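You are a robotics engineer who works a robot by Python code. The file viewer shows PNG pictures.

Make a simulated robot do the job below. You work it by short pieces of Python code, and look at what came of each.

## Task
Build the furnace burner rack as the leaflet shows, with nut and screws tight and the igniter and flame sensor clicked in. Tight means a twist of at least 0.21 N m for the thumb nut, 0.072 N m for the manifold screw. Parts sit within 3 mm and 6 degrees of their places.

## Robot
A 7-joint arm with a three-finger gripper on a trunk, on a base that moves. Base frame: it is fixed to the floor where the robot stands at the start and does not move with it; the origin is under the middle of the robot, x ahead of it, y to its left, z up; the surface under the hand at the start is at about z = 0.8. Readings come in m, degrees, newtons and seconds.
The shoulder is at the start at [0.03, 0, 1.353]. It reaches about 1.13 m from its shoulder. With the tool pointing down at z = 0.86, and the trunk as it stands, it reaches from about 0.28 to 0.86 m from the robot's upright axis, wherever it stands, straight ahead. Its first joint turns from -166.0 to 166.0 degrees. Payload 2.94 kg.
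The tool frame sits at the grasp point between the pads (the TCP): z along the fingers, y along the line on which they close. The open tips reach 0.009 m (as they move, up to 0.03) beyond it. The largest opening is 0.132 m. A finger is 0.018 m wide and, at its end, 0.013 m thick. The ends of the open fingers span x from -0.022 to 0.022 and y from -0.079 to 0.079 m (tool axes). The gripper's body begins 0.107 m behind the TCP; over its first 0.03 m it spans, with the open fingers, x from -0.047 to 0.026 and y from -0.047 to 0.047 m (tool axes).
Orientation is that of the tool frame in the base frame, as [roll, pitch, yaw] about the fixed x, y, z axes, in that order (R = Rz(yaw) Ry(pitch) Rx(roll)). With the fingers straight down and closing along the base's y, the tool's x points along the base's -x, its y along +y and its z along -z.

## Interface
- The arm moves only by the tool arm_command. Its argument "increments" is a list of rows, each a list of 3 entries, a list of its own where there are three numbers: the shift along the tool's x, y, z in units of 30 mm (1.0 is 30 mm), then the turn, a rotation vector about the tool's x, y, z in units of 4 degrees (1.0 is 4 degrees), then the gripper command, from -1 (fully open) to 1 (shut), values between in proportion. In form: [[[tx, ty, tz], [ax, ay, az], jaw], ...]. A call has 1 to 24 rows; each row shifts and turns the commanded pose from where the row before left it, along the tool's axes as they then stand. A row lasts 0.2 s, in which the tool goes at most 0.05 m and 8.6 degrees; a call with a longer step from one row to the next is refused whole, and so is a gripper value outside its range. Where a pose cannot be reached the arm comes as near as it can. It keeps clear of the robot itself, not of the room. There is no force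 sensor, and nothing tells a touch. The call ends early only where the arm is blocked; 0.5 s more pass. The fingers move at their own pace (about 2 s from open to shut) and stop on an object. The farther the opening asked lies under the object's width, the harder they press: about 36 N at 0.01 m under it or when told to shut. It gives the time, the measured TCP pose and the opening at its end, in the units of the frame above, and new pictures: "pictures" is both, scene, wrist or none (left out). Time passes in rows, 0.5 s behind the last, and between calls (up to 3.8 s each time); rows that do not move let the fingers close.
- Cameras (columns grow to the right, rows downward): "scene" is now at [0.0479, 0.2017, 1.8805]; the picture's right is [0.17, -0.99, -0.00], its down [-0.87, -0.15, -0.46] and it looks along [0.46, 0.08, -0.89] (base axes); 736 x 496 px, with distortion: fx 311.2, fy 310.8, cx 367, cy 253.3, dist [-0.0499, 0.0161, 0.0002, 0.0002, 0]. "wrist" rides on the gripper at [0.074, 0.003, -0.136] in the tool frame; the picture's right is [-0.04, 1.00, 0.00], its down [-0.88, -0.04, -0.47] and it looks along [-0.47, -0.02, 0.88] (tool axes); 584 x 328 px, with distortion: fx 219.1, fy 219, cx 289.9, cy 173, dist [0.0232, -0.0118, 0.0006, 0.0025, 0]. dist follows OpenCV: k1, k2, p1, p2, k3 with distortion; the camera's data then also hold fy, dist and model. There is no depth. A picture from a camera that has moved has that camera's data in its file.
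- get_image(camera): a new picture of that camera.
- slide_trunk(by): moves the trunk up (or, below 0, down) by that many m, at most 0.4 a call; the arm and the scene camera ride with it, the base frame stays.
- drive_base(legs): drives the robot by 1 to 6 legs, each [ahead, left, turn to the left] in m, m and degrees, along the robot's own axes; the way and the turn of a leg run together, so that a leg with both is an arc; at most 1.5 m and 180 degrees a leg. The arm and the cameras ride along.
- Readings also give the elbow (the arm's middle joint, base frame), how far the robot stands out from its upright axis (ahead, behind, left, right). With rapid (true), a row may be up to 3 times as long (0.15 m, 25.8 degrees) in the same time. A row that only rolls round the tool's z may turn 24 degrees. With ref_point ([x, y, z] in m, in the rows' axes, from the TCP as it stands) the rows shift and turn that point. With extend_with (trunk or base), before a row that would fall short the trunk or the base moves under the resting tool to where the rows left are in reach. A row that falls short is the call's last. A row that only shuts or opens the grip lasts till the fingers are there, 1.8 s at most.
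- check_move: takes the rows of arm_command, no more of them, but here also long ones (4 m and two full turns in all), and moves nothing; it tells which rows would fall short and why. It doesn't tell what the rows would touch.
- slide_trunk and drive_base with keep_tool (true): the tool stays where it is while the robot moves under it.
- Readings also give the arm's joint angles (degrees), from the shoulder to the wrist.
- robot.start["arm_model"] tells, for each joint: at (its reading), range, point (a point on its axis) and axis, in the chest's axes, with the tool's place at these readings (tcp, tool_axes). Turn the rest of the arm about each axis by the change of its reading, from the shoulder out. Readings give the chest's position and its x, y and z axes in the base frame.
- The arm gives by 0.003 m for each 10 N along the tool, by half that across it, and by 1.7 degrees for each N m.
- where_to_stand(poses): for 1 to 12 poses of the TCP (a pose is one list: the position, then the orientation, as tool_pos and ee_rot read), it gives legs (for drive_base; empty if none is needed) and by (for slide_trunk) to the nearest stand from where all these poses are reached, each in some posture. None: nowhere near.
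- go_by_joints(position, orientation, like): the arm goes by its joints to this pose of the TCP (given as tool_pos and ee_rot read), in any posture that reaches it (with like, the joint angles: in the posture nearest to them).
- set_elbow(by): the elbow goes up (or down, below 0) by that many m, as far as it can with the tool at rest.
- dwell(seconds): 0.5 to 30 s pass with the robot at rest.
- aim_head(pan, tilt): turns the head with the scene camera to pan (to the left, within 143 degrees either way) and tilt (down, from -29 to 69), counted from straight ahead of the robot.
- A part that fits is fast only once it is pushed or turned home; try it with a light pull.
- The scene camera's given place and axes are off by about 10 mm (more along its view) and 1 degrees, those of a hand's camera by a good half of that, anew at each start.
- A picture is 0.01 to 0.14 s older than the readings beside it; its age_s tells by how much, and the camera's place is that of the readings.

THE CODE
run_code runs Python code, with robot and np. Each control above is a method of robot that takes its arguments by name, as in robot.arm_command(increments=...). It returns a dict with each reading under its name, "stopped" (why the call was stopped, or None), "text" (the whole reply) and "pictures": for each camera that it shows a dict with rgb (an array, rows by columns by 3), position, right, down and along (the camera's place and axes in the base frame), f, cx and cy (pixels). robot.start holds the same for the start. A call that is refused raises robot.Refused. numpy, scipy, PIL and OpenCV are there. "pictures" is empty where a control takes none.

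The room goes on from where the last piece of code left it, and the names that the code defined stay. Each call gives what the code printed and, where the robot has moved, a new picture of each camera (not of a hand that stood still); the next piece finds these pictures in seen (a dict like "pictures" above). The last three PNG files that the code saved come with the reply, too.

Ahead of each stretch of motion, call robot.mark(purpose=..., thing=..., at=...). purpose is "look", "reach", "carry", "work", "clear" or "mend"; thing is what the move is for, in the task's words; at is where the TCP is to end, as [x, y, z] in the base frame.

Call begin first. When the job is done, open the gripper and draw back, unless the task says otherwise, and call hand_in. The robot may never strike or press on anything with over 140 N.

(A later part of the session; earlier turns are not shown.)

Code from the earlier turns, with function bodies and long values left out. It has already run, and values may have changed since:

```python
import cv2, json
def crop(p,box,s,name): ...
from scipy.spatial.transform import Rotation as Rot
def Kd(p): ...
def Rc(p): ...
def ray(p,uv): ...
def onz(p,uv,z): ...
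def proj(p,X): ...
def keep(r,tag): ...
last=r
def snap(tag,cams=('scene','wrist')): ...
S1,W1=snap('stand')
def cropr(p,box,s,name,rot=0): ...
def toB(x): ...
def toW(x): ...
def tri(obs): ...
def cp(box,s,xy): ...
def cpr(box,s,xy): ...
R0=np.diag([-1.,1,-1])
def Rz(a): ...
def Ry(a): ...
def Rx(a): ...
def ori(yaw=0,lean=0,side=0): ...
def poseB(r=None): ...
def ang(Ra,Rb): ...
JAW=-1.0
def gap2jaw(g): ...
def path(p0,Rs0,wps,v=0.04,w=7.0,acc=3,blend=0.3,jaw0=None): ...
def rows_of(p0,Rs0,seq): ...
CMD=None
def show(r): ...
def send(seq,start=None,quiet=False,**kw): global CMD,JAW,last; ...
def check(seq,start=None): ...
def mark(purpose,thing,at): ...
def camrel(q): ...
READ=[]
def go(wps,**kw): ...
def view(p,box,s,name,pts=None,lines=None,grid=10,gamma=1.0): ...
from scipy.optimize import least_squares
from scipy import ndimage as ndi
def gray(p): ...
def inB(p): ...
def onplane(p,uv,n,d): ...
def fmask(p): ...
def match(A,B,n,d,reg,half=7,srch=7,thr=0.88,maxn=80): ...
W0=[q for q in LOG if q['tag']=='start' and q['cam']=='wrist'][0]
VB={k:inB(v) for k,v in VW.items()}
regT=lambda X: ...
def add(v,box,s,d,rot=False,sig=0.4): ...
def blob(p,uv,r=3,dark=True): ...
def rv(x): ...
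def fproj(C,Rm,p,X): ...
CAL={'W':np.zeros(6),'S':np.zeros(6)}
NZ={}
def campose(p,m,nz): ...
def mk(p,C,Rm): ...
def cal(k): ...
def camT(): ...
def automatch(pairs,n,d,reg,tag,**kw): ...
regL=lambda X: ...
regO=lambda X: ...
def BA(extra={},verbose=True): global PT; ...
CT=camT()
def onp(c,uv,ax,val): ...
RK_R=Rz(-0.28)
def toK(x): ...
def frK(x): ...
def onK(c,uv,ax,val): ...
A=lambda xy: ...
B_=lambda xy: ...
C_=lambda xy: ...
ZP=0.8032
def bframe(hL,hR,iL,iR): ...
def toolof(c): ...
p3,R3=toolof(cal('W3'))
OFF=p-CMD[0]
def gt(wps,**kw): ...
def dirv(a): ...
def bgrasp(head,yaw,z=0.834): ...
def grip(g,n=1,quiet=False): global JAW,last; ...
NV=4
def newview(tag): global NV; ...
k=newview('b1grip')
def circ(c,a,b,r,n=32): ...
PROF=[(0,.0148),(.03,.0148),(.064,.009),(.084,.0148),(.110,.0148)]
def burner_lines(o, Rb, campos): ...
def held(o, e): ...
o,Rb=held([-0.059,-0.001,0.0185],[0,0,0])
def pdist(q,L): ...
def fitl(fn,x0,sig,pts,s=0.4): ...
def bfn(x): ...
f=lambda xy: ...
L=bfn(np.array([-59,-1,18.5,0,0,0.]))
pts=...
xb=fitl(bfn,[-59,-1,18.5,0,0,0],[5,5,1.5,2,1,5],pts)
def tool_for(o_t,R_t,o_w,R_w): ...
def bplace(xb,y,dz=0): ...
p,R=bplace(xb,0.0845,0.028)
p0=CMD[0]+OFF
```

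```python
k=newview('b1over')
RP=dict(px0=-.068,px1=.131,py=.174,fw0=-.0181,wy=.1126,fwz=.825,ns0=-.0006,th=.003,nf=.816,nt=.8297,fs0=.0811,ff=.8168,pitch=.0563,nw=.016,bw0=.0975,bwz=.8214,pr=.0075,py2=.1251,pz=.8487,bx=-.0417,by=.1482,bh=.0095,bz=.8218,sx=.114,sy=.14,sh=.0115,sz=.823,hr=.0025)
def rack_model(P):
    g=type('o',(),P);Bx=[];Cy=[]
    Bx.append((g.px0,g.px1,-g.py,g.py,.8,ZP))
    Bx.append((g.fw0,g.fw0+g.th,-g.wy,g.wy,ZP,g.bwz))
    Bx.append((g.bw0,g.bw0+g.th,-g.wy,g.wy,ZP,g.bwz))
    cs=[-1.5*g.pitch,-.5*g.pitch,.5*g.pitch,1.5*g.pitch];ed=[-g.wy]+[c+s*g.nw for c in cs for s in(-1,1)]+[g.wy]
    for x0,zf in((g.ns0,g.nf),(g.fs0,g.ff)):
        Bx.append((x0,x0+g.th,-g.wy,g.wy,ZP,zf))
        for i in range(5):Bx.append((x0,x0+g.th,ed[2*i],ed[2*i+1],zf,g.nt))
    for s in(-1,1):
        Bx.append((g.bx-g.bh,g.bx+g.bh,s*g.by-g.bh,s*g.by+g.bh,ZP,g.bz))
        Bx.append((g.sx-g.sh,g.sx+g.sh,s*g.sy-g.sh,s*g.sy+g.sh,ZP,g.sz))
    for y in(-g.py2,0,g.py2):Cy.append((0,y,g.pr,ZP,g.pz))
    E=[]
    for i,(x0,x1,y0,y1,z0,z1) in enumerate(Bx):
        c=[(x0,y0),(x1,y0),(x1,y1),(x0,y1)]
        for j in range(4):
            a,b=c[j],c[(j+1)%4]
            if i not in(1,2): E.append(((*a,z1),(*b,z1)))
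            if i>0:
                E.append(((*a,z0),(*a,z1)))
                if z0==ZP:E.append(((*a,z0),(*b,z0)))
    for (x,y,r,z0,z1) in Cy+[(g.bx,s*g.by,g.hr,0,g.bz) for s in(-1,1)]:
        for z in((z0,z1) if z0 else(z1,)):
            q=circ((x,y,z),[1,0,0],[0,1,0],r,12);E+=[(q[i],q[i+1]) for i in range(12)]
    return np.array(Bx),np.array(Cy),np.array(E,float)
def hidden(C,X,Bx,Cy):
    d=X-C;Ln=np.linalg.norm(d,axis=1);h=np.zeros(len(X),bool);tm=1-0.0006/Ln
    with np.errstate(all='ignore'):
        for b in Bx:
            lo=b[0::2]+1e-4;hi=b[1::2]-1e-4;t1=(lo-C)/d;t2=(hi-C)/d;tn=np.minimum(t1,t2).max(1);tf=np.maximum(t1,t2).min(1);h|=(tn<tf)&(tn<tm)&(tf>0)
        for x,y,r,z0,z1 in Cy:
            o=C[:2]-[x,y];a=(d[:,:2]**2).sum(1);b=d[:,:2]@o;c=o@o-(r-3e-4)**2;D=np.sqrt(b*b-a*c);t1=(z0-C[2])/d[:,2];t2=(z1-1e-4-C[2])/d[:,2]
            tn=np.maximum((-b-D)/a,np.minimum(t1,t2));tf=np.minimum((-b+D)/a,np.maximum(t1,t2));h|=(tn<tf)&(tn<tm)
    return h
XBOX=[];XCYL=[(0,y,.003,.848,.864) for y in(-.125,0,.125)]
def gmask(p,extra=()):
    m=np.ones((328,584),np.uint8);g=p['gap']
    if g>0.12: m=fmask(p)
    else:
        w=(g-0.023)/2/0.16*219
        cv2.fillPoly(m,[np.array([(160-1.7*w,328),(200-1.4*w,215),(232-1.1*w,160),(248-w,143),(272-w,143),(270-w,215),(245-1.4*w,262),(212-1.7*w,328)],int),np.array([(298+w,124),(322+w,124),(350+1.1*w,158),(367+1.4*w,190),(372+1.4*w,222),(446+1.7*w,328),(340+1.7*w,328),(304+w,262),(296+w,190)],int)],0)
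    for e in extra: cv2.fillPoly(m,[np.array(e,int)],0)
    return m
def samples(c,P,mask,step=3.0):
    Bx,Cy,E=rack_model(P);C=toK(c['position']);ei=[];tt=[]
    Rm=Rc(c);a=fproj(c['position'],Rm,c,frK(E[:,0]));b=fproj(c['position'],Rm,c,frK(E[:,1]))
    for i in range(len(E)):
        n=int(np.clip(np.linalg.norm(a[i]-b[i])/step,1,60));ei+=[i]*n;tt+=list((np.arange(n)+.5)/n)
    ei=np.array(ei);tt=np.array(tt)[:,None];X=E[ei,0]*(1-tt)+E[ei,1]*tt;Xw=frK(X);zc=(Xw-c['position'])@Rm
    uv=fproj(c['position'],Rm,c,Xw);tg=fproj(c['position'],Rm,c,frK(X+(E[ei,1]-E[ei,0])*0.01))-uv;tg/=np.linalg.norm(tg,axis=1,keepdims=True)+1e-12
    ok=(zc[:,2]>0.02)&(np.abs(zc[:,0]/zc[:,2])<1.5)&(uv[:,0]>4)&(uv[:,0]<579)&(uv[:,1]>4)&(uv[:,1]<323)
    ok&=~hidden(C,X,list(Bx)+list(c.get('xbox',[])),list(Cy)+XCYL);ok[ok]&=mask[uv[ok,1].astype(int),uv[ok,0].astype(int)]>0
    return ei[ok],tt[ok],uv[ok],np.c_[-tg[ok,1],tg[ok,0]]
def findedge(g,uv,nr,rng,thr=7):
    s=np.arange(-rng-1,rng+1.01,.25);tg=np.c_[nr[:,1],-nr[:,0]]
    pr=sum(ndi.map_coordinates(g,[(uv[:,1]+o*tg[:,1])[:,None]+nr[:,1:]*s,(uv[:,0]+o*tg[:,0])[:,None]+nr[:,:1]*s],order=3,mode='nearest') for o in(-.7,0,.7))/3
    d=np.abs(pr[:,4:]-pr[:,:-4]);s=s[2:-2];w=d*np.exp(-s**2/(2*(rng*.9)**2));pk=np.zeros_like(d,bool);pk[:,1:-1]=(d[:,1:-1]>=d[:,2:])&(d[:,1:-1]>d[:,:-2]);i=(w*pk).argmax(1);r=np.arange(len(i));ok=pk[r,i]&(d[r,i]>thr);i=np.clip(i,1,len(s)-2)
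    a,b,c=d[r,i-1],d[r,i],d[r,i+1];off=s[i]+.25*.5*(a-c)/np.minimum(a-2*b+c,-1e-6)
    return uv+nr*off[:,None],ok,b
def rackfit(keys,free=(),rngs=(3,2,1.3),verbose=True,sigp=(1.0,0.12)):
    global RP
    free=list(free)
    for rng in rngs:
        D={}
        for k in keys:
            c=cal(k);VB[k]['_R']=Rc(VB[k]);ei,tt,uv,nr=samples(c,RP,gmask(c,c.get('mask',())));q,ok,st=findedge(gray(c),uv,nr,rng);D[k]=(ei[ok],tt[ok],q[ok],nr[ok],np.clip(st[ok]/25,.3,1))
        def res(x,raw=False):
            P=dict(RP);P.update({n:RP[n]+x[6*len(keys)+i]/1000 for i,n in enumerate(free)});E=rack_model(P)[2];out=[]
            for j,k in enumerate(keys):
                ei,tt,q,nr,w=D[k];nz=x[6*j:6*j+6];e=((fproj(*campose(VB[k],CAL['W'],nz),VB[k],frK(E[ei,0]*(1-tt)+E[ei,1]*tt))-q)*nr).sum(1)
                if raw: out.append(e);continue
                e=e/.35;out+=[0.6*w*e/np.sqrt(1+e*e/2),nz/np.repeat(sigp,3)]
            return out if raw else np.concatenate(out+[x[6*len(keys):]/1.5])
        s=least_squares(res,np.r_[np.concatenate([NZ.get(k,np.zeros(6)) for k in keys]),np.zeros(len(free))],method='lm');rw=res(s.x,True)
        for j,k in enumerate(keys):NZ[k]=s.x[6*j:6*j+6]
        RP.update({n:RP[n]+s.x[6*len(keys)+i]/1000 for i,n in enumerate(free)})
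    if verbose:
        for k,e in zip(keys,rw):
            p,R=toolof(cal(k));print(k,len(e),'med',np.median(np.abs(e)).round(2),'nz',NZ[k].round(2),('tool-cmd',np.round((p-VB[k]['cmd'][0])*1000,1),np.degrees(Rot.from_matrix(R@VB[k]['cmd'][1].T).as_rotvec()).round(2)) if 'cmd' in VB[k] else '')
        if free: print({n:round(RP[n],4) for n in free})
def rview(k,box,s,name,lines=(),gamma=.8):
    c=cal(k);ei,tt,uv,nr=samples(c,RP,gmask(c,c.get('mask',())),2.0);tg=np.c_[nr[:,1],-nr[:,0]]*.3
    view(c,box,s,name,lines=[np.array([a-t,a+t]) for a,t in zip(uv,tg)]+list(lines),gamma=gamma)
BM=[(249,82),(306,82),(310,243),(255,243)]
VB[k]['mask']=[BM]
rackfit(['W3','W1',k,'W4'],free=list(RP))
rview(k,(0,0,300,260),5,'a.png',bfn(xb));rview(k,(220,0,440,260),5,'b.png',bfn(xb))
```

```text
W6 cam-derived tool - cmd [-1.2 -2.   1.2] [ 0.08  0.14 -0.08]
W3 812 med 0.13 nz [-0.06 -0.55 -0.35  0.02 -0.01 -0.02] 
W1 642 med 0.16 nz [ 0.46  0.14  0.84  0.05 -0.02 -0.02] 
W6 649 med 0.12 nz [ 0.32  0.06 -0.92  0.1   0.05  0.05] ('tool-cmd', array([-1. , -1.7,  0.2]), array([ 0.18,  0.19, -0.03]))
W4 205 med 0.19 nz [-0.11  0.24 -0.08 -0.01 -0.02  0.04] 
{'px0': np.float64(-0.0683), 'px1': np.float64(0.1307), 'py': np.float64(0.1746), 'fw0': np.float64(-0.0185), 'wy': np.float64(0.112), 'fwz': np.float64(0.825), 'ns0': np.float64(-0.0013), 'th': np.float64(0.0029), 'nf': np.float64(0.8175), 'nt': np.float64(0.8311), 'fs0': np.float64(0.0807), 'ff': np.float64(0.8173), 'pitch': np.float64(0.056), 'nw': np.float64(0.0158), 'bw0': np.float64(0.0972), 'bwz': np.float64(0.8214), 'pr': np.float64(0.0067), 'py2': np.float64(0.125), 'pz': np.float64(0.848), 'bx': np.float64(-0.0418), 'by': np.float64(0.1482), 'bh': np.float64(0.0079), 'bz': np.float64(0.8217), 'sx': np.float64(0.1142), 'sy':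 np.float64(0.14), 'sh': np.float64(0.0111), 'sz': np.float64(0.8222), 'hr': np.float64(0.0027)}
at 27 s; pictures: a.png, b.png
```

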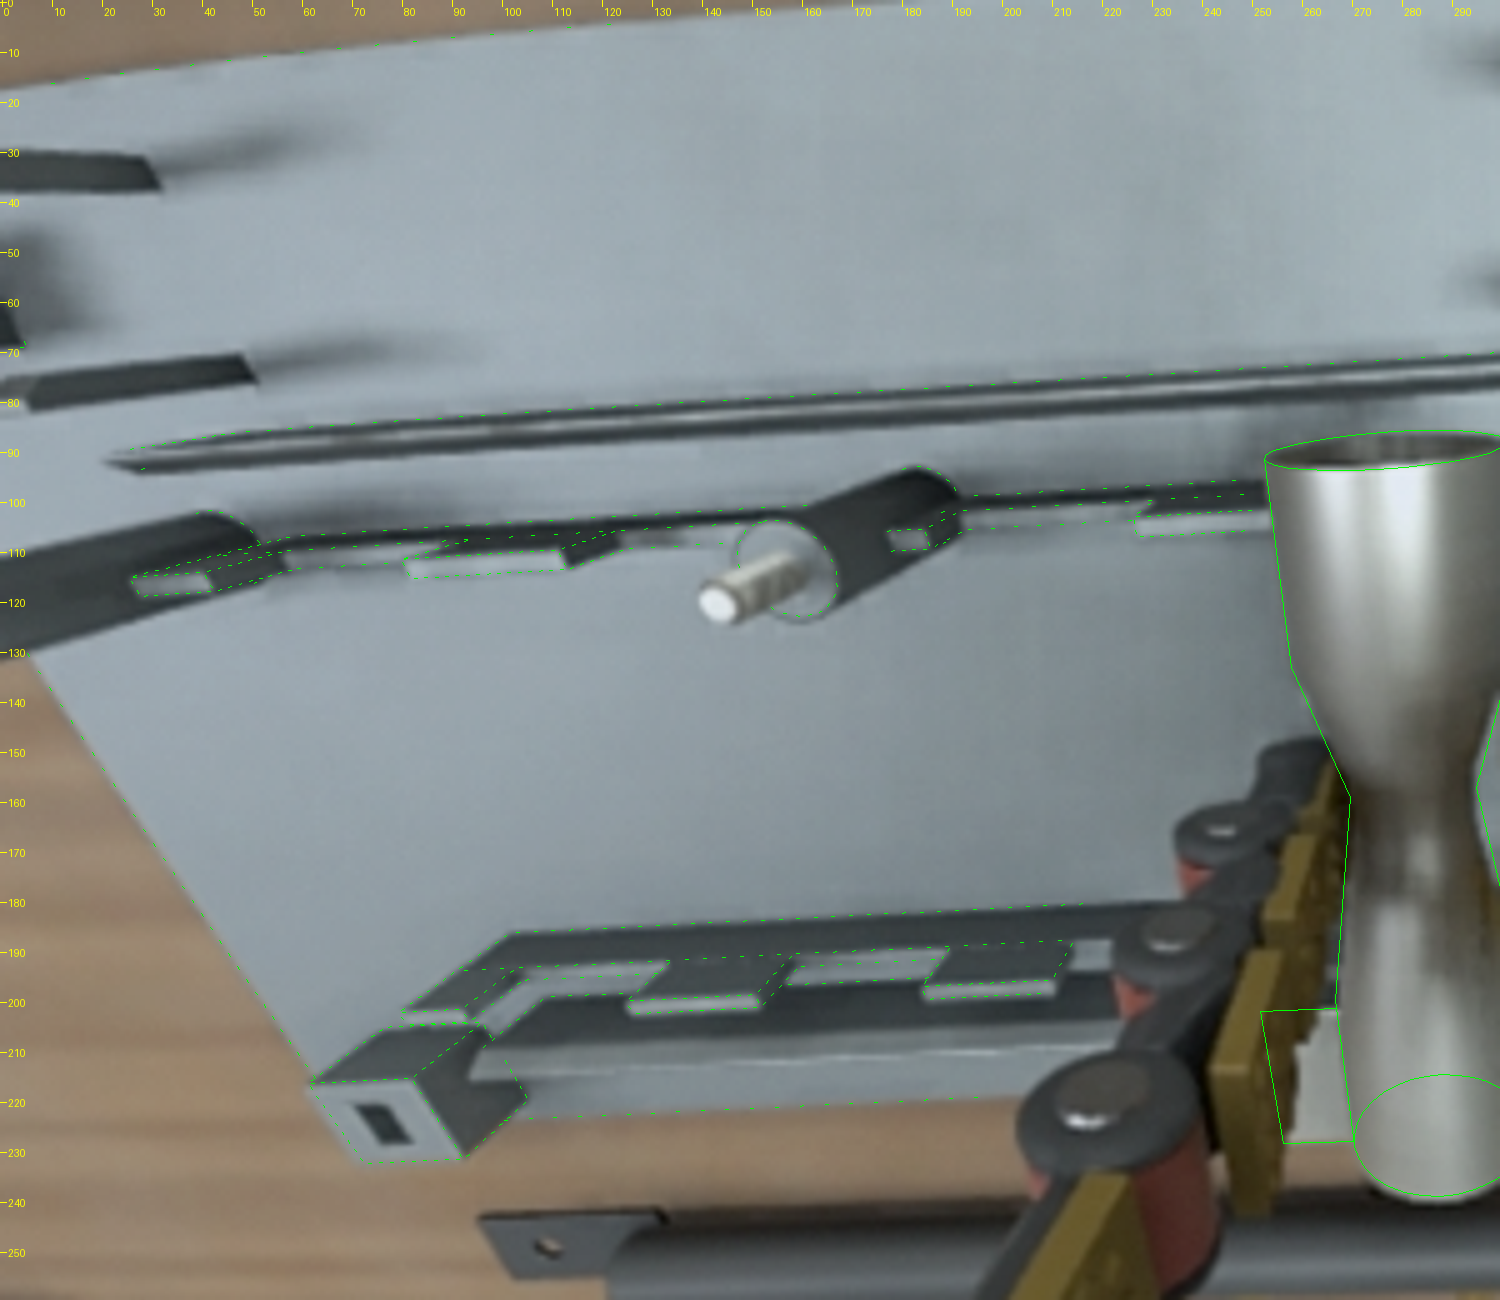

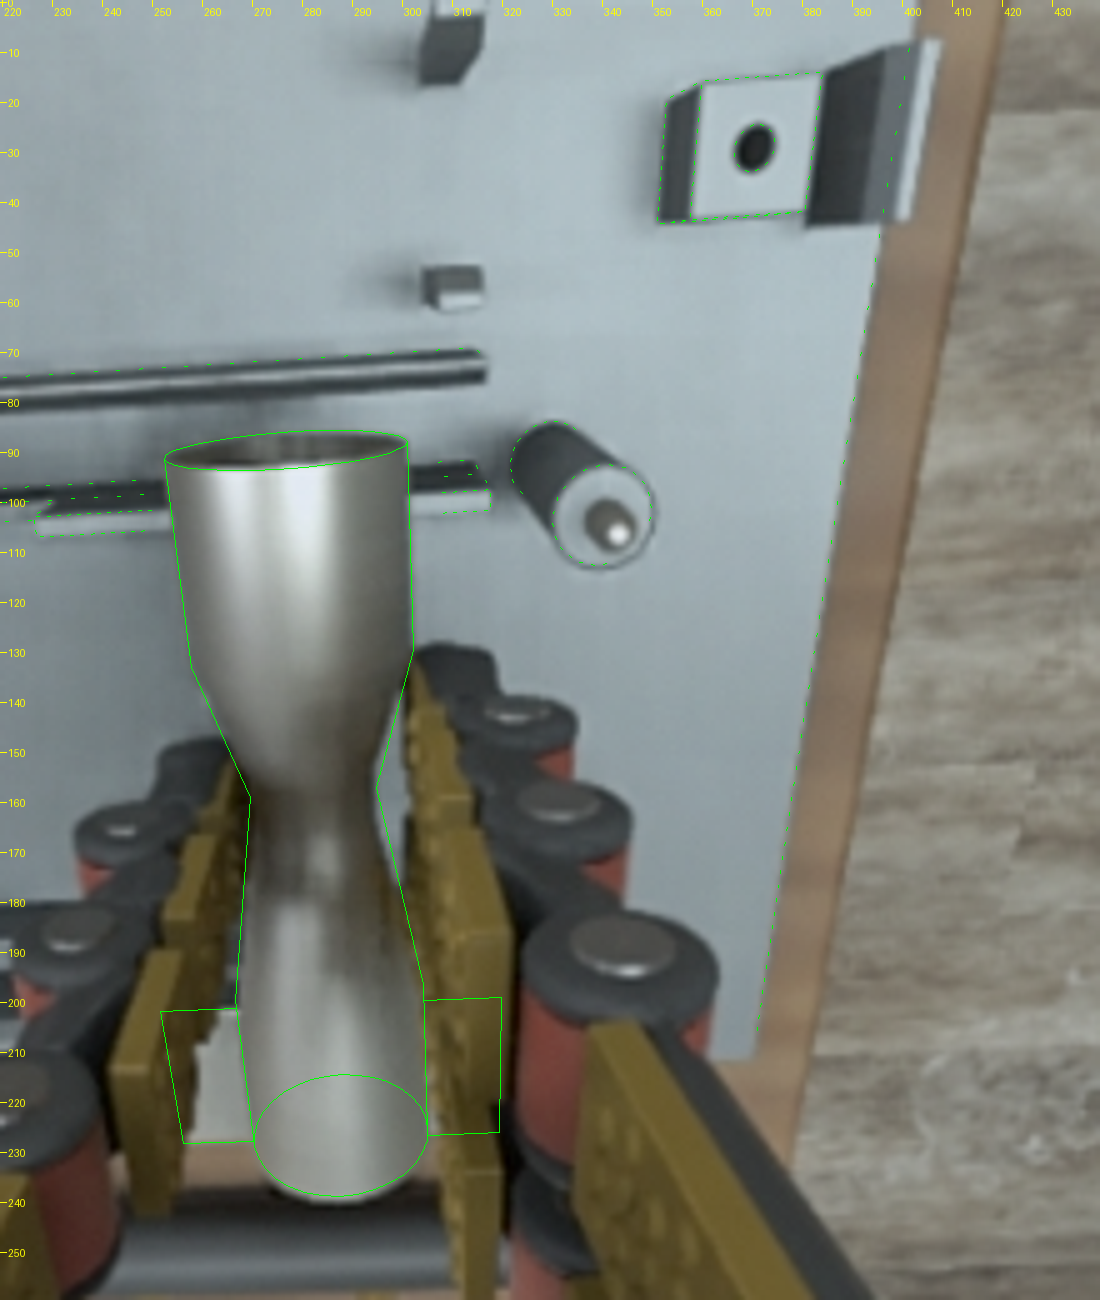

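```python
ROFF=np.eye(3)
def setoff(k):
    global OFF,ROFF
    p,R=toolof(cal(k));OFF=p-VB[k]['cmd'][0];ROFF=R@VB[k]['cmd'][1].T
def gt(wps,**kw):
    out=[]
    for w in wps:
        w=dict(w)
        if 'p' in w:w['p']=np.array(w['p'],float)-OFF
        if 'R' in w:w['R']=ROFF.T@w['R']
        out.append(w)
    return go(out,**kw)
def here(): return CMD[0]+OFF,ROFF@CMD[1]
setoff(k)
def bplace(xb,y,dz=0): return tool_for(*held(xb[:3]/1000,[0,xb[4],xb[5]]),frK([0.0960,y,0.8324+dz]),RK_R)
p,R=bplace(xb,0.084,0.0003);print(p,here()[0])
r=gt([dict(p=p+[0,0,0.019],R=R,v=0.008),dict(p=p,v=0.006)])
mark('clear','burner',p)
r=grip(0.036)
```

```text
[0.5476 0.5231 0.8493] [0.5493 0.5231 0.8746]
t=28.5 p=[0.546  0.5243 0.8506] yaw=-1.7 lean=0.6 side=-0.6 gap=0.0231 J=[-22.4, 12.3, 36.6, 91.2, -1.3, 39.6, 45.0] stop=None err_mm=[-2.6 -0.5  1.5] err_deg=[-0.44  0.02 -0.12]
t=29.6 p=[0.5458 0.5259 0.8499] yaw=-1.7 lean=0.6 side=-0.1 gap=0.0365 J=[-22.3, 12.1, 36.7, 91.4, -0.8, 39.2, 44.5] stop=None err_mm=[-2.8  1.1  0.8] err_deg=[ 0.06  0.   -0.12]
at 30 s; pictures: scene, wrist
```

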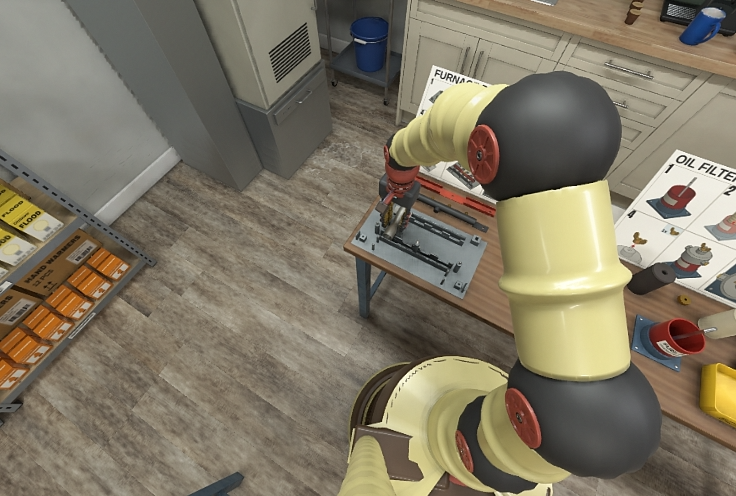

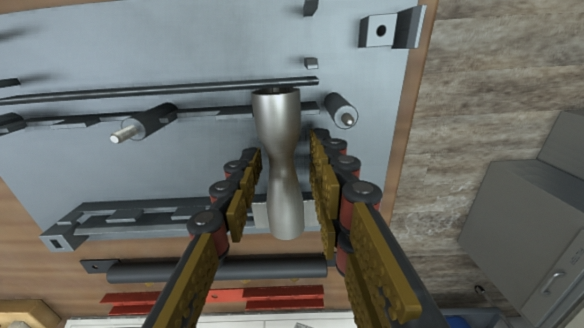

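```python
k=newview('b1set');VB[k]['mask']=[[(245,82),(306,82),(312,243),(248,243)]]
rackfit([k],rngs=(4,3,2,1.3),sigp=(1.5,.15))
def bl(k,y): c=cal(k);return [proj(c,l) for l in burner_lines(frK([0.096,y,0.8324]),RK_R,c['position'])]
rview(k,(190,55,380,255),6,'a.png',bl(k,0.084))
```

```text
W7 cam-derived tool - cmd [-2.9  0.4  0.3] [ 0.02  0.09 -0.16]
W7 633 med 0.15 nz [ 0.86 -0.46  0.28  0.08 -0.02  0.02] ('tool-cmd', array([-2. ,  0.1,  0.6]), array([ 0.1 ,  0.07, -0.14]))
at 30 s; pictures: a.png
```

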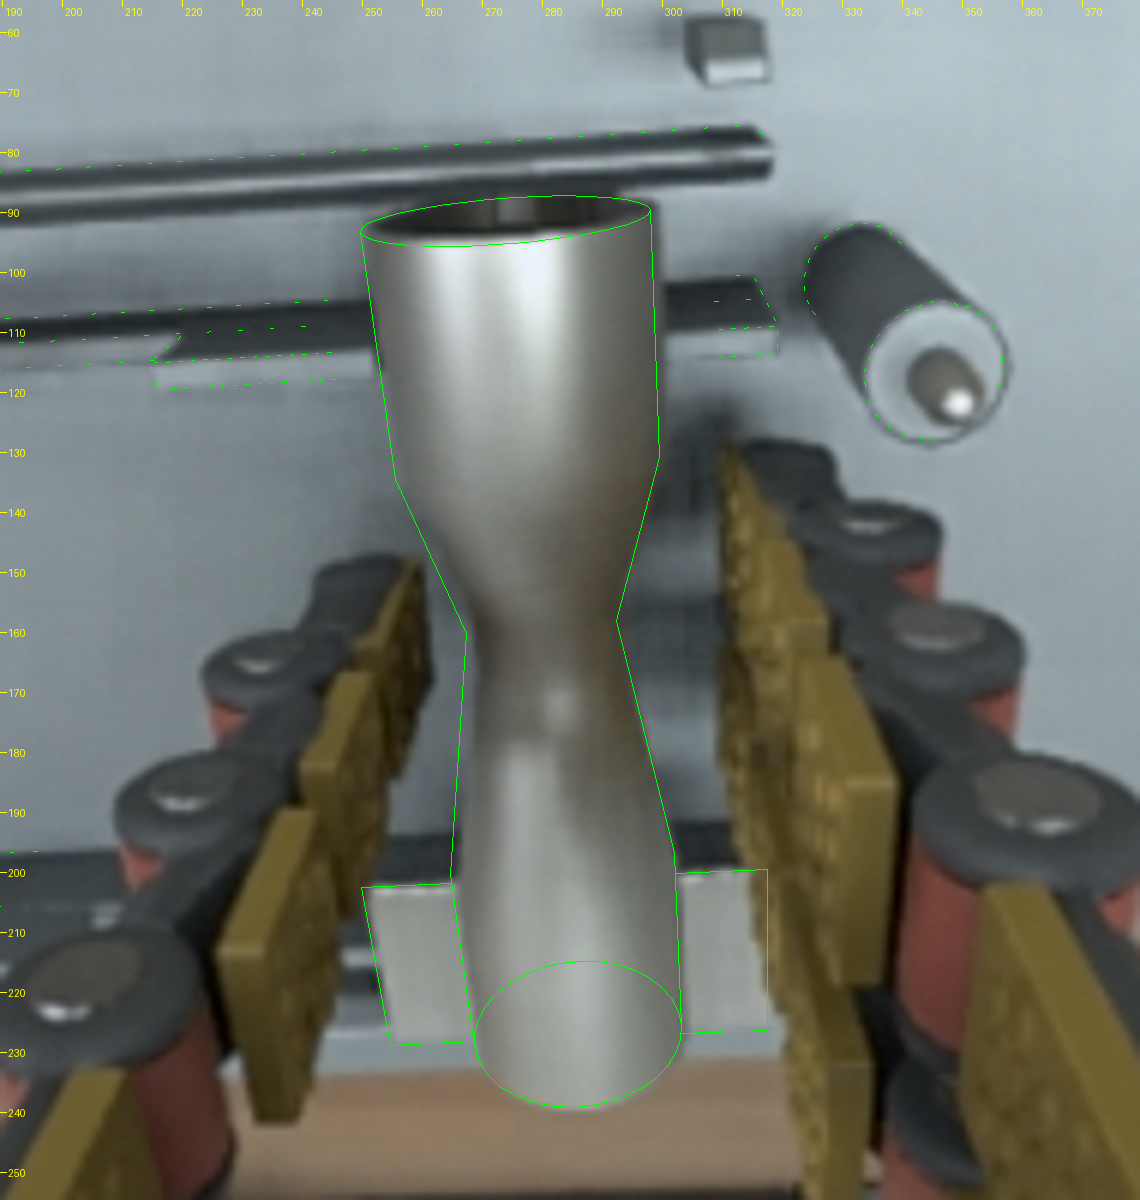

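```python
XB0=xb.copy()
OFF=np.array([-.002,-.001,.0005]);ROFF=np.eye(3)
p0,_=here();p,R=bgrasp((0.5607,0.101),14.6,0.8335)
mark('reach','burner',p)
r=gt([dict(p=p0+[0,0,0.045],v=0.02),dict(p=p0+[-0.005,-0.05,0.07],jaw=gap2jaw(0.044)),dict(p=p+[0,0.03,0.08],R=R),dict(p=p+[0,0,0.035],v=0.03),dict(p=p,v=0.014)])
r=grip(0.018)
```

```text
t=34.6 p=[0.5027 0.0876 0.8351] yaw=14.5 lean=-0.1 side=0.1 gap=0.0437 J=[31.4, -7.1, 44.3, 115.4, 0.2, 27.4, -26.2] stop=None err_mm=[-2.6 -0.5  2.1] err_deg=[ 0.07  0.12 -0.1 ]
t=35.5 p=[0.5029 0.0882 0.8347] yaw=14.5 lean=-0.2 side=0.1 gap=0.0233 J=[31.3, -7.0, 44.4, 115.4, 0.2, 27.4, -26.1] stop=None err_mm=[-2.5  0.1  1.7] err_deg=[ 0.05  0.22 -0.1 ]
at 36 s; pictures: scene, wrist
```

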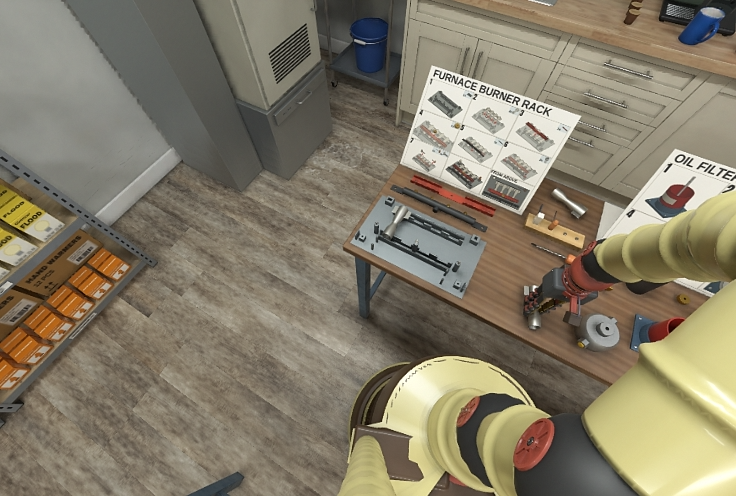

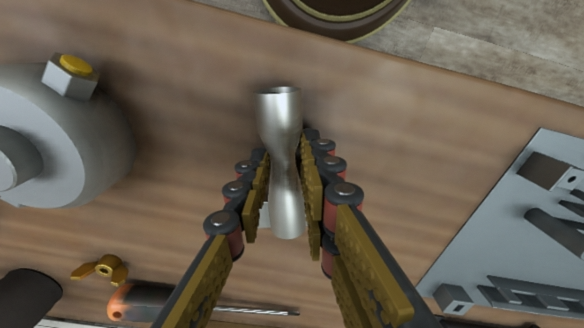

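```python
k=newview('b2grip')
def edgefit(img,fn,x0,sig,keep,rngs=(4,2.5,1.5),step=2.5,thr=6,verbose=True):
    """fn(x)-> 2D polylines; keep(i,uv)-> bool array"""
    x=np.array(x0,float);sig=np.array(sig,float);g=gray(img) if isinstance(img,dict) else img
    for rng in rngs:
        L=fn(x);S=[]
        for i,l in enumerate(L):
            for j in range(len(l)-1):
                d=l[j+1]-l[j];n=max(int(np.linalg.norm(d)/step),1)
                for t in(np.arange(n)+.5)/n:
                    if keep(i,j,l[j]+d*t):S.append((i,j,t,*(l[j]+d*t),*(np.array([-d[1],d[0]])/np.linalg.norm(d))))
        S=np.array(S);q,ok,st=findedge(g,S[:,3:5],S[:,5:7],rng,thr);S=S[ok];q=q[ok];w=np.clip(st[ok]/25,.3,1)
        def res(z,raw=False):
            L=fn(x0+z*sig);P_=np.array([L[int(i)][int(j)]*(1-t)+L[int(i)][int(j)+1]*t for i,j,t in S[:,:3]]);e=((P_-q)*S[:,5:7]).sum(1)
            if raw:return e
            e=e/.35;return np.r_[.7*w*e/np.sqrt(1+e*e/3),z]
        r=least_squares(res,(x-x0)/sig,method='lm');x=x0+r.x*sig
    if verbose:print('edgefit',x.round(2),'sd',(np.sqrt(np.diag(np.linalg.pinv(r.jac.T@r.jac)))*sig).round(2),'n',len(S),'med',np.median(np.abs(res(r.x,True))).round(2))
    return x
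def bkeep(i,j,q):
    if i==0:return q[1]>231
    if i==1:return True
    if i in(2,4):return q[1]<126 or (i==2 and (q[1]<142))
    return 258<q[0]<268 and j!=1
def bfit(k,x0): return edgefit(VB[k],bfn,np.array(x0),[3,2,1.5,1,.7,2],bkeep)
xb=bfit(k,XB0+[0,0,1,0,0,0])
def carryb(xb,y,via):
    p,R=bplace(xb,y,0.026);mark('carry','burner',bplace(xb,y)[0])
    return gt(via+[dict(p=[p[0],p[1]-0.025,0.915],R=R),dict(p=p,v=0.02)])
p0,_=here()
r=carryb(xb,0.028,[dict(p=p0+[0,0.004,0.045],v=0.025),dict(p=[0.52,0.2,0.918])])
```

```text
W8 cam-derived tool - cmd [-2.6 -0.3  1.6] [ 0.06  0.24 -0.13]
edgefit [-59.93  -0.81  17.35   0.47  -0.23   1.23] sd [0.15 0.56 0.27 0.88 0.29 0.37] n 48 med 0.12
t=39.7 p=[0.5486 0.4676 0.8763] yaw=-1.5 lean=-0.1 side=0.1 gap=0.0233 J=[-17.1, 6.7, 36.0, 97.0, 0.1, 40.1, 38.4] stop=None err_mm=[-0.5 -0.5  0.8] err_deg=[ 0.1  -0.13  0.01]
at 40 s; pictures: scene, wrist
```

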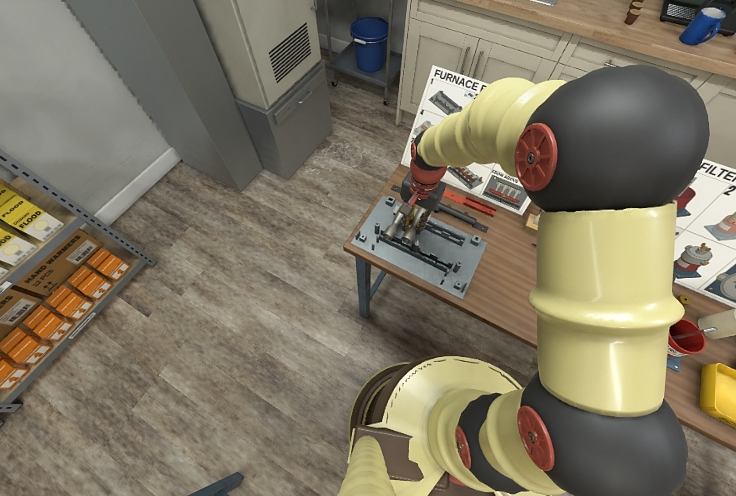

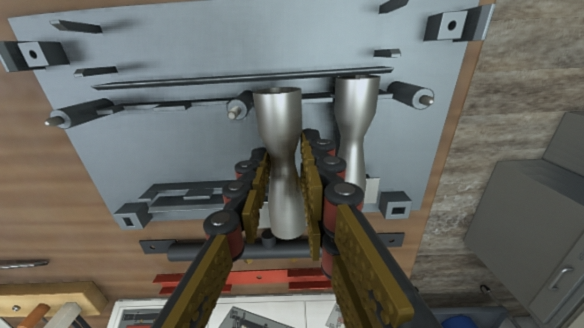

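```python
PLACED=[0.084]
def bboxes(): return [b for y in PLACED for b in[(-.015,.097,y-.0155,y+.0155,.82,.848),(.067,.097,y-.028,y+.028,.83,.835)]]
def overb(tag,xb):
    k=newview(tag);VB[k]['mask']=[BM];VB[k]['xbox']=bboxes();rackfit([k],rngs=(4,3,2,1.3),sigp=(1.5,.15));xb=bfit(k,xb)
    rview(k,(150,40,430,260),5,'a.png',bfn(xb));return k,xb
k,xb=overb('b2over',xb)
```

```text
W9 cam-derived tool - cmd [-0.6  1.2  0.5] [-0.06 -0.12 -0.09]
Traceback (most recent call last):
  File "code28", line 5, in overb
    k=newview(tag);VB[k]['mask']=[BM];VB[k]['xbox']=bboxes();rackfit([k],rngs=(4,3,2,1.3),sigp=(1.5,.15));xb=bfit(k,xb)
                                                             ~~~~~~~^^^^^^^^^^^^^^^^^^^^^^^^^^^^^^^^^^^^^
  File "code23", line 70, in rackfit
    c=cal(k);VB[k]['_R']=Rc(VB[k]);ei,tt,uv,nr=samples(c,RP,gmask(c,c.get('mask',())));q,ok,st=findedge(gray(c),uv,nr,rng);D[k]=(ei[ok],tt[ok],q[ok],nr[ok],np.clip(st[ok]/25,.3,1))
                                               ~~~~~~~^^^^^^^^^^^^^^^^^^^^^^^^^^^^^^^^
  File "code23", line 56, in samples
    ok&=~hidden(C,X,list(Bx)+list(c.get('xbox',[])),list(Cy)+XCYL);ok[ok]&=mask[uv[ok,1].astype(int),uv[ok,0].astype(int)]>0
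         ~~~~~~^^^^^^^^^^^^^^^^^^^^^^^^^^^^^^^^^^^^^^^^^^^^^^^^^^^
  File "code23", line 34, in hidden
    lo=b[0::2]+1e-4;hi=b[1::2]-1e-4;t1=(lo-C)/d;t2=(hi-C)/d;tn=np.minimum(t1,t2).max(1);tf=np.maximum(t1,t2).min(1);h|=(tn<tf)&(tn<tm)&(tf>0)
       ~~~~~~~^~~~~
TypeError: can only concatenate tuple (not "float") to tuple
at 40 s; pictures: none, as the robot has not moved
```

```python
def bboxes(): return [np.array(b) for y in PLACED for b in[(-.015,.097,y-.0155,y+.0155,.82,.848),(.067,.097,y-.028,y+.028,.83,.835)]]
k,xb=overb('b2over',xb)
```

```text
W10 cam-derived tool - cmd [-0.6  1.2  0.5] [-0.06 -0.12 -0.09]
W10 710 med 0.14 nz [ 0.4  -0.92  0.15  0.09  0.07  0.1 ] ('tool-cmd', array([-0.4,  0.5,  0.5]), array([ 0.03, -0.05,  0.01]))
edgefit [-59.95  -0.82  17.02   1.09  -0.34   1.41] sd [0.11 0.26 0.21 0.84 0.24 0.16] n 80 med 0.14
at 40 s; pictures: a.png
```

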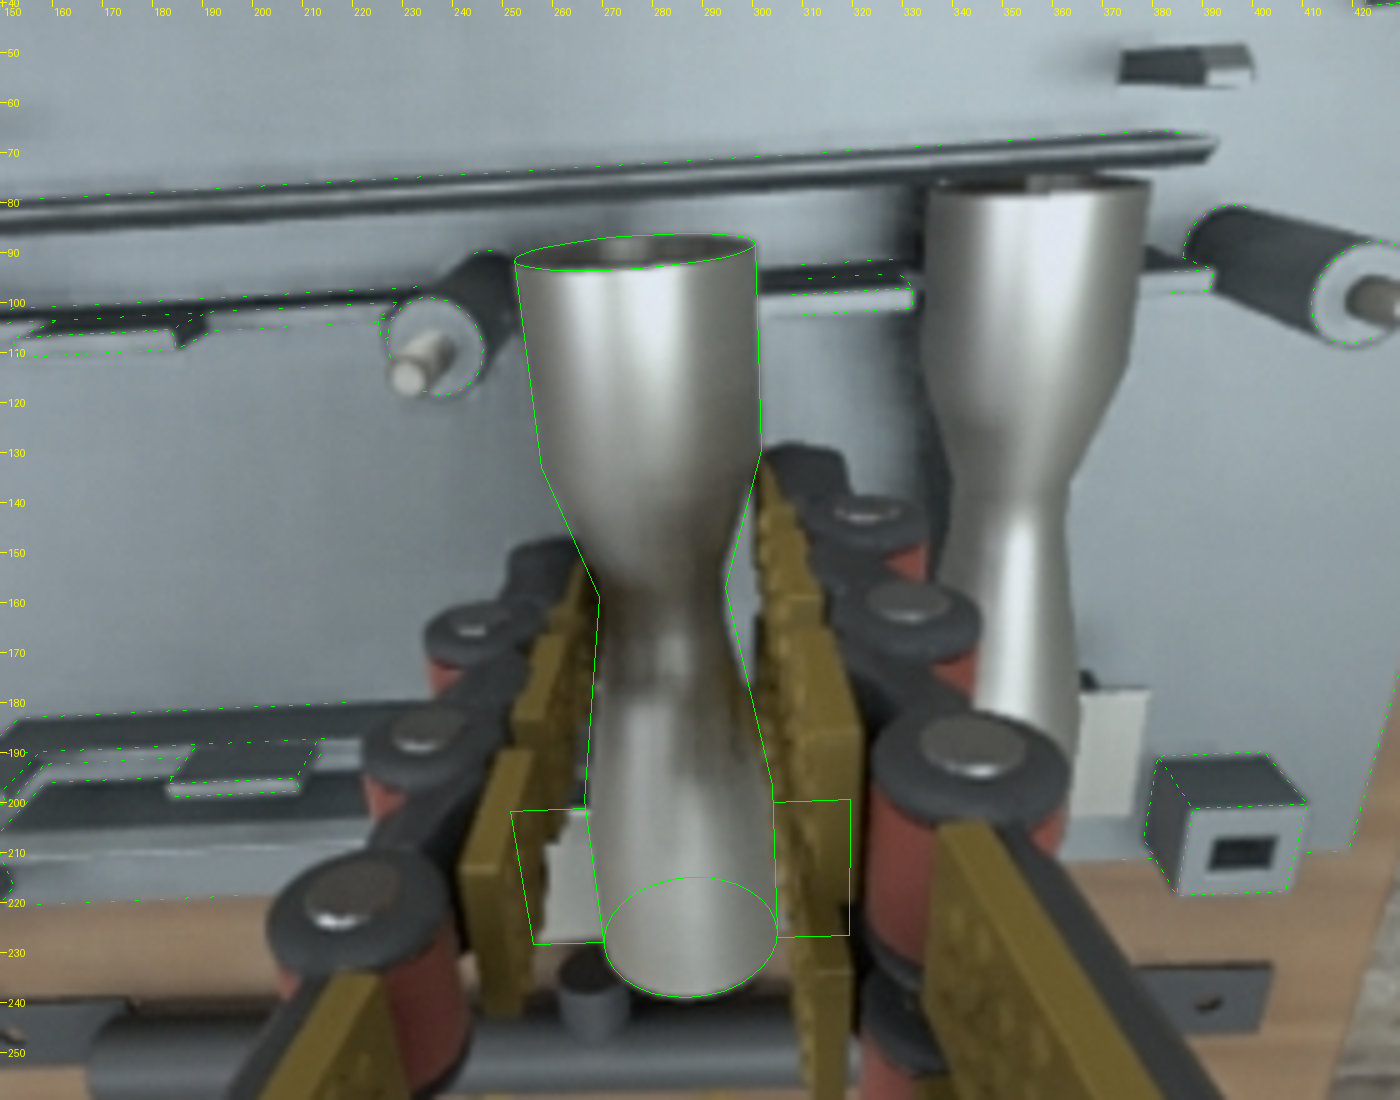

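```python
def setb(k,xb,y):
    global OFF
    setoff(k);OFF=OFF*0.6+0.4*np.array([-.0018,0,.0005])
    p,R=bplace(xb,y,0.0003)
    r=gt([dict(p=p+[0,0,0.018],R=R,v=0.008),dict(p=p,v=0.006)])
    mark('clear','burner',p);r=grip(0.035);PLACED.append(y)
setb(k,xb,0.028)
```

```text
t=41.4 p=[0.5458 0.4672 0.8533] yaw=-1.5 lean=-0.1 side=0.1 gap=0.0233 J=[-17.1, 8.2, 37.5, 97.0, 0.2, 37.2, 38.3] stop=None err_mm=[-2.2  0.2  3.7] err_deg=[ 0.13 -0.29  0.2 ]
t=42.2 p=[0.5471 0.467  0.8502] yaw=-1.5 lean=-0.6 side=-0.3 gap=0.0355 J=[-17.0, 8.6, 37.3, 96.6, 0.3, 37.9, 38.2] stop=None err_mm=[-0.9 -0.   0.6] err_deg=[-0.25  0.22  0.2 ]
at 42 s; pictures: scene, wrist
```

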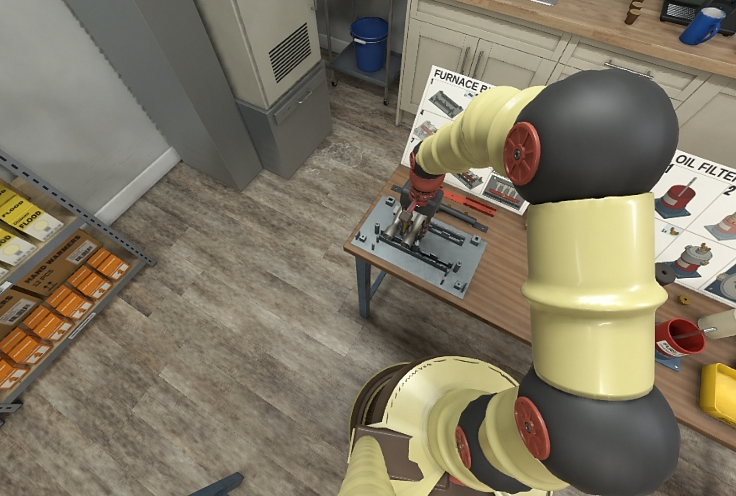

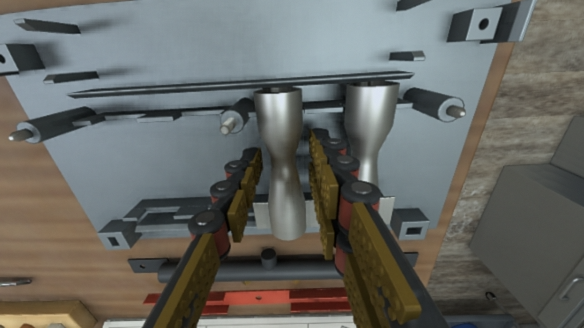

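```python
def afterb(tag):
    k=newview(tag);VB[k]['xbox']=bboxes();rackfit([k],rngs=(4,3,2,1.3),sigp=(1.5,.15))
    rview(k,(150,40,430,260),5,'a.png',[l for y in PLACED for l in bl(k,y)]);return k
k=afterb('b2set')
view(W1,(185,150,255,210),14,'b.png',grid=5);view(S1,(540,175,600,230),14,'c.png',grid=5)
```

```text
W11 cam-derived tool - cmd [-2.4  0.3  1.5] [-0.32  0.32  0.19]
W11 711 med 0.15 nz [ 1.37 -1.01 -0.94  0.1  -0.01 -0.01] ('tool-cmd', array([-1. , -0.5,  0.5]), array([-0.23,  0.31,  0.18]))
at 42 s; pictures: a.png, b.png, c.png
```

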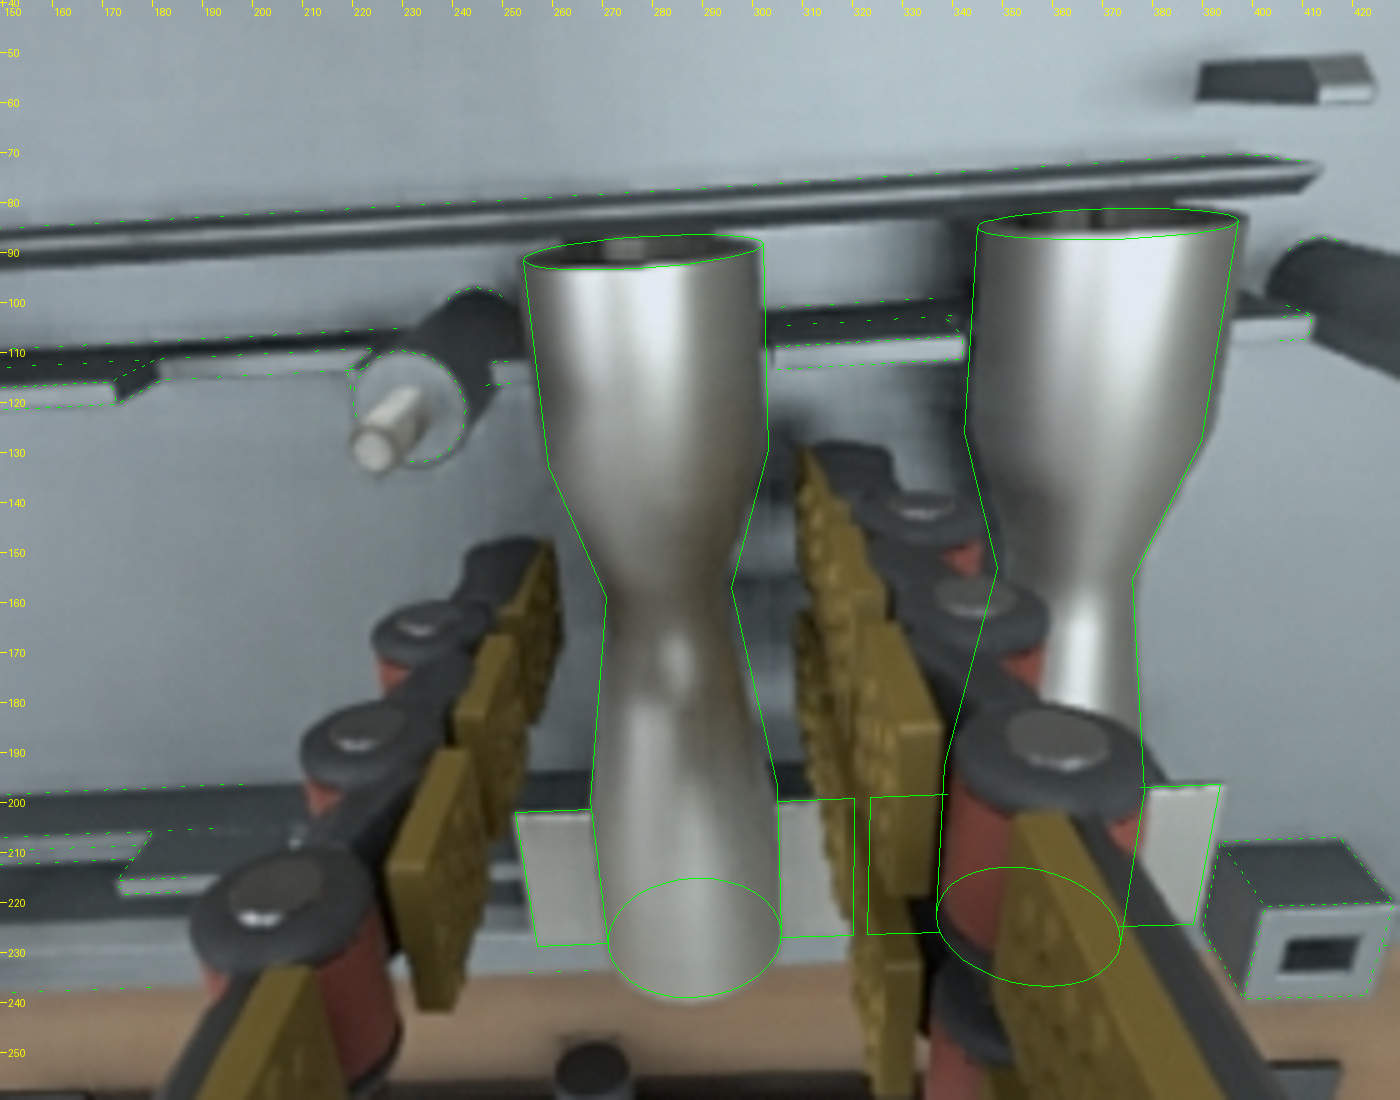

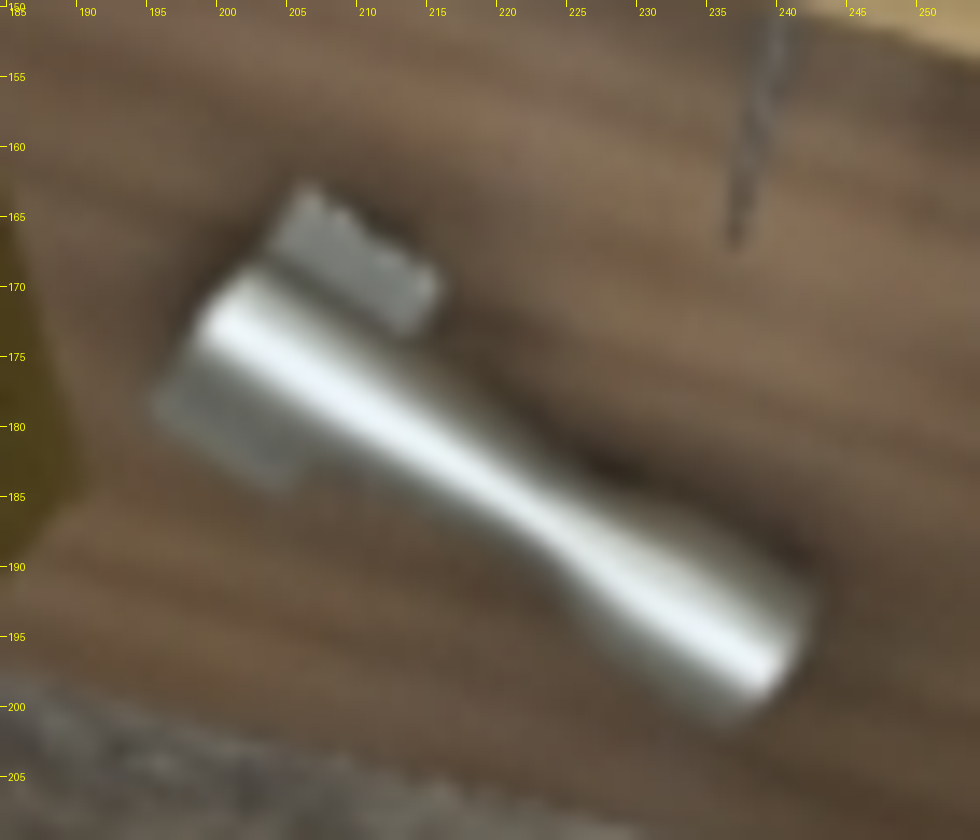

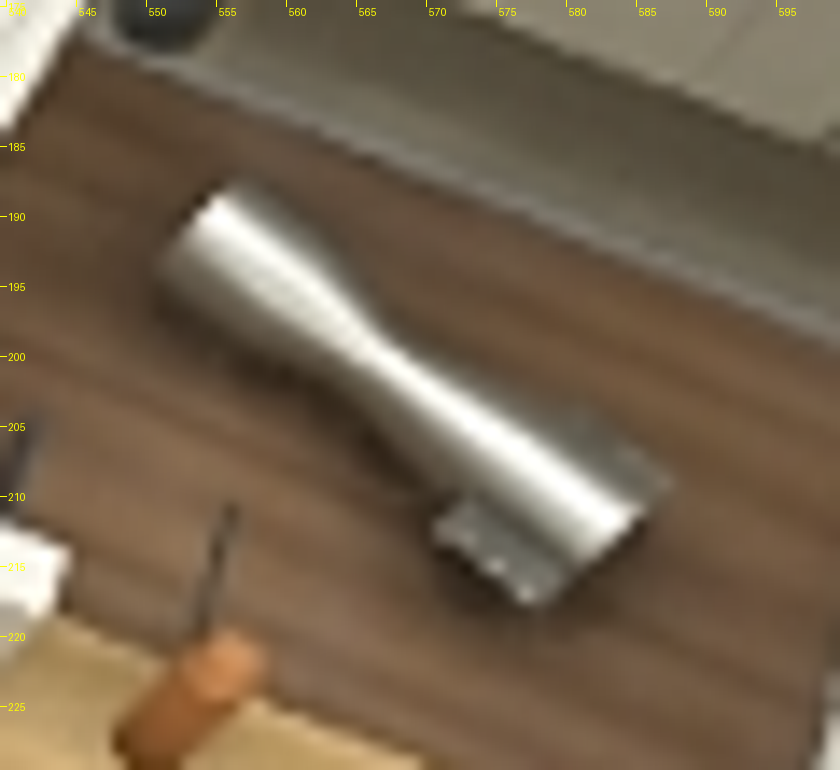

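```python
c1=cal('W1');s1=cal('S1');Q={}
for n,a,b in[('Rh',(305,183),(535,607)),('Ri',(445,283),(432,528)),('Lh',(148,405),(675,482)),('Li',(283,492),(585,410))]:
    X,e=tri([(c1,cp((185,150),14,a)),(s1,cp((540,175),14,b))]);Q[n]=onz(c1,cp((185,150),14,a),0.8167);print(n,X,e,Q[n])
print(bframe(Q['Lh'],Q['Rh'],Q['Li'],Q['Ri']))
def wb(x): return frB(x)
def b_on_table(c,x):  # x: head u,v (mm), yaw, roll
    return [proj(c,l) for l in burner_lines(np.array([x[0]/1000,x[1]/1000,0.815]),Rz(x[2])@Rx(x[3]),c['position'])]
f=lambda xy:cp((185,150),14,xy)
def wing_pts(x): 
    o=np.array([x[0]/1000,x[1]/1000,.815]);R=Rz(x[2])@Rx(x[3]);return np.array([o+R@np.array(q) for q in[(0,-.0268,.0017),(-.0278,-.0268,.0017),(0,.0268,.0017),(-.0278,.0268,.0017)]])
u1=np.array([f(a) for a in[(305,183),(445,283),(148,405),(283,492)]]);u2=np.array([cp((540,175),14,b) for b in[(535,607),(432,528),(675,482),(585,410)]])
s=least_squares(lambda x:np.r_[(proj(c1,wing_pts(x))-u1).ravel(),.5*(proj(s1,wing_pts(x))-u2).ravel()],[880,20,-110,0]);print(s.x,s.fun.round(1));B3=s.x
view(W1,(185,150,255,210),14,'a.png',grid=5,lines=b_on_table(c1,B3))
view(W0,(235,160,335,235),12,'b.png',grid=5)
for n,q in(('bell',(274,215)),('head',(265,179))):print(n,onz(cal('W0'),q,.815))
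```

```text
Rh [0.8505 0.0444 0.8175] [array([0.1, 0.1]), array([0.1, 0. ])] [0.8509 0.044  0.8167]
Ri [0.8642 0.068  0.8135] [array([-0., -0.]), array([-0., -0.])] [0.8623 0.0687 0.8167]
Lh [0.9007 0.0241 0.8175] [array([-0.2, -0.1]), array([-0.1, -0.1])] [0.9014 0.0243 0.8167]
Li [0.9091 0.0478 0.8195] [array([-0.5, -0.4]), array([-0.4, -0.3])] [0.9118 0.0485 0.8167]
(array([0.8761, 0.0342, 0.8167]), np.float64(-114.08436399413112), np.float64(-111.74073623866713))
[ 876.2563   33.4302 -112.3666    0.5929] [-0.2  0.1  0.3 -0.1 -0.5 -0.2  0.2  0.   0.1  0.1 -0.  -0.1  0.   0.  -0.5 -0.3]
bell [ 0.7179 -0.4423  0.815 ]
head [ 0.6086 -0.4228  0.815 ]
at 42 s; pictures: a.png, b.png
```

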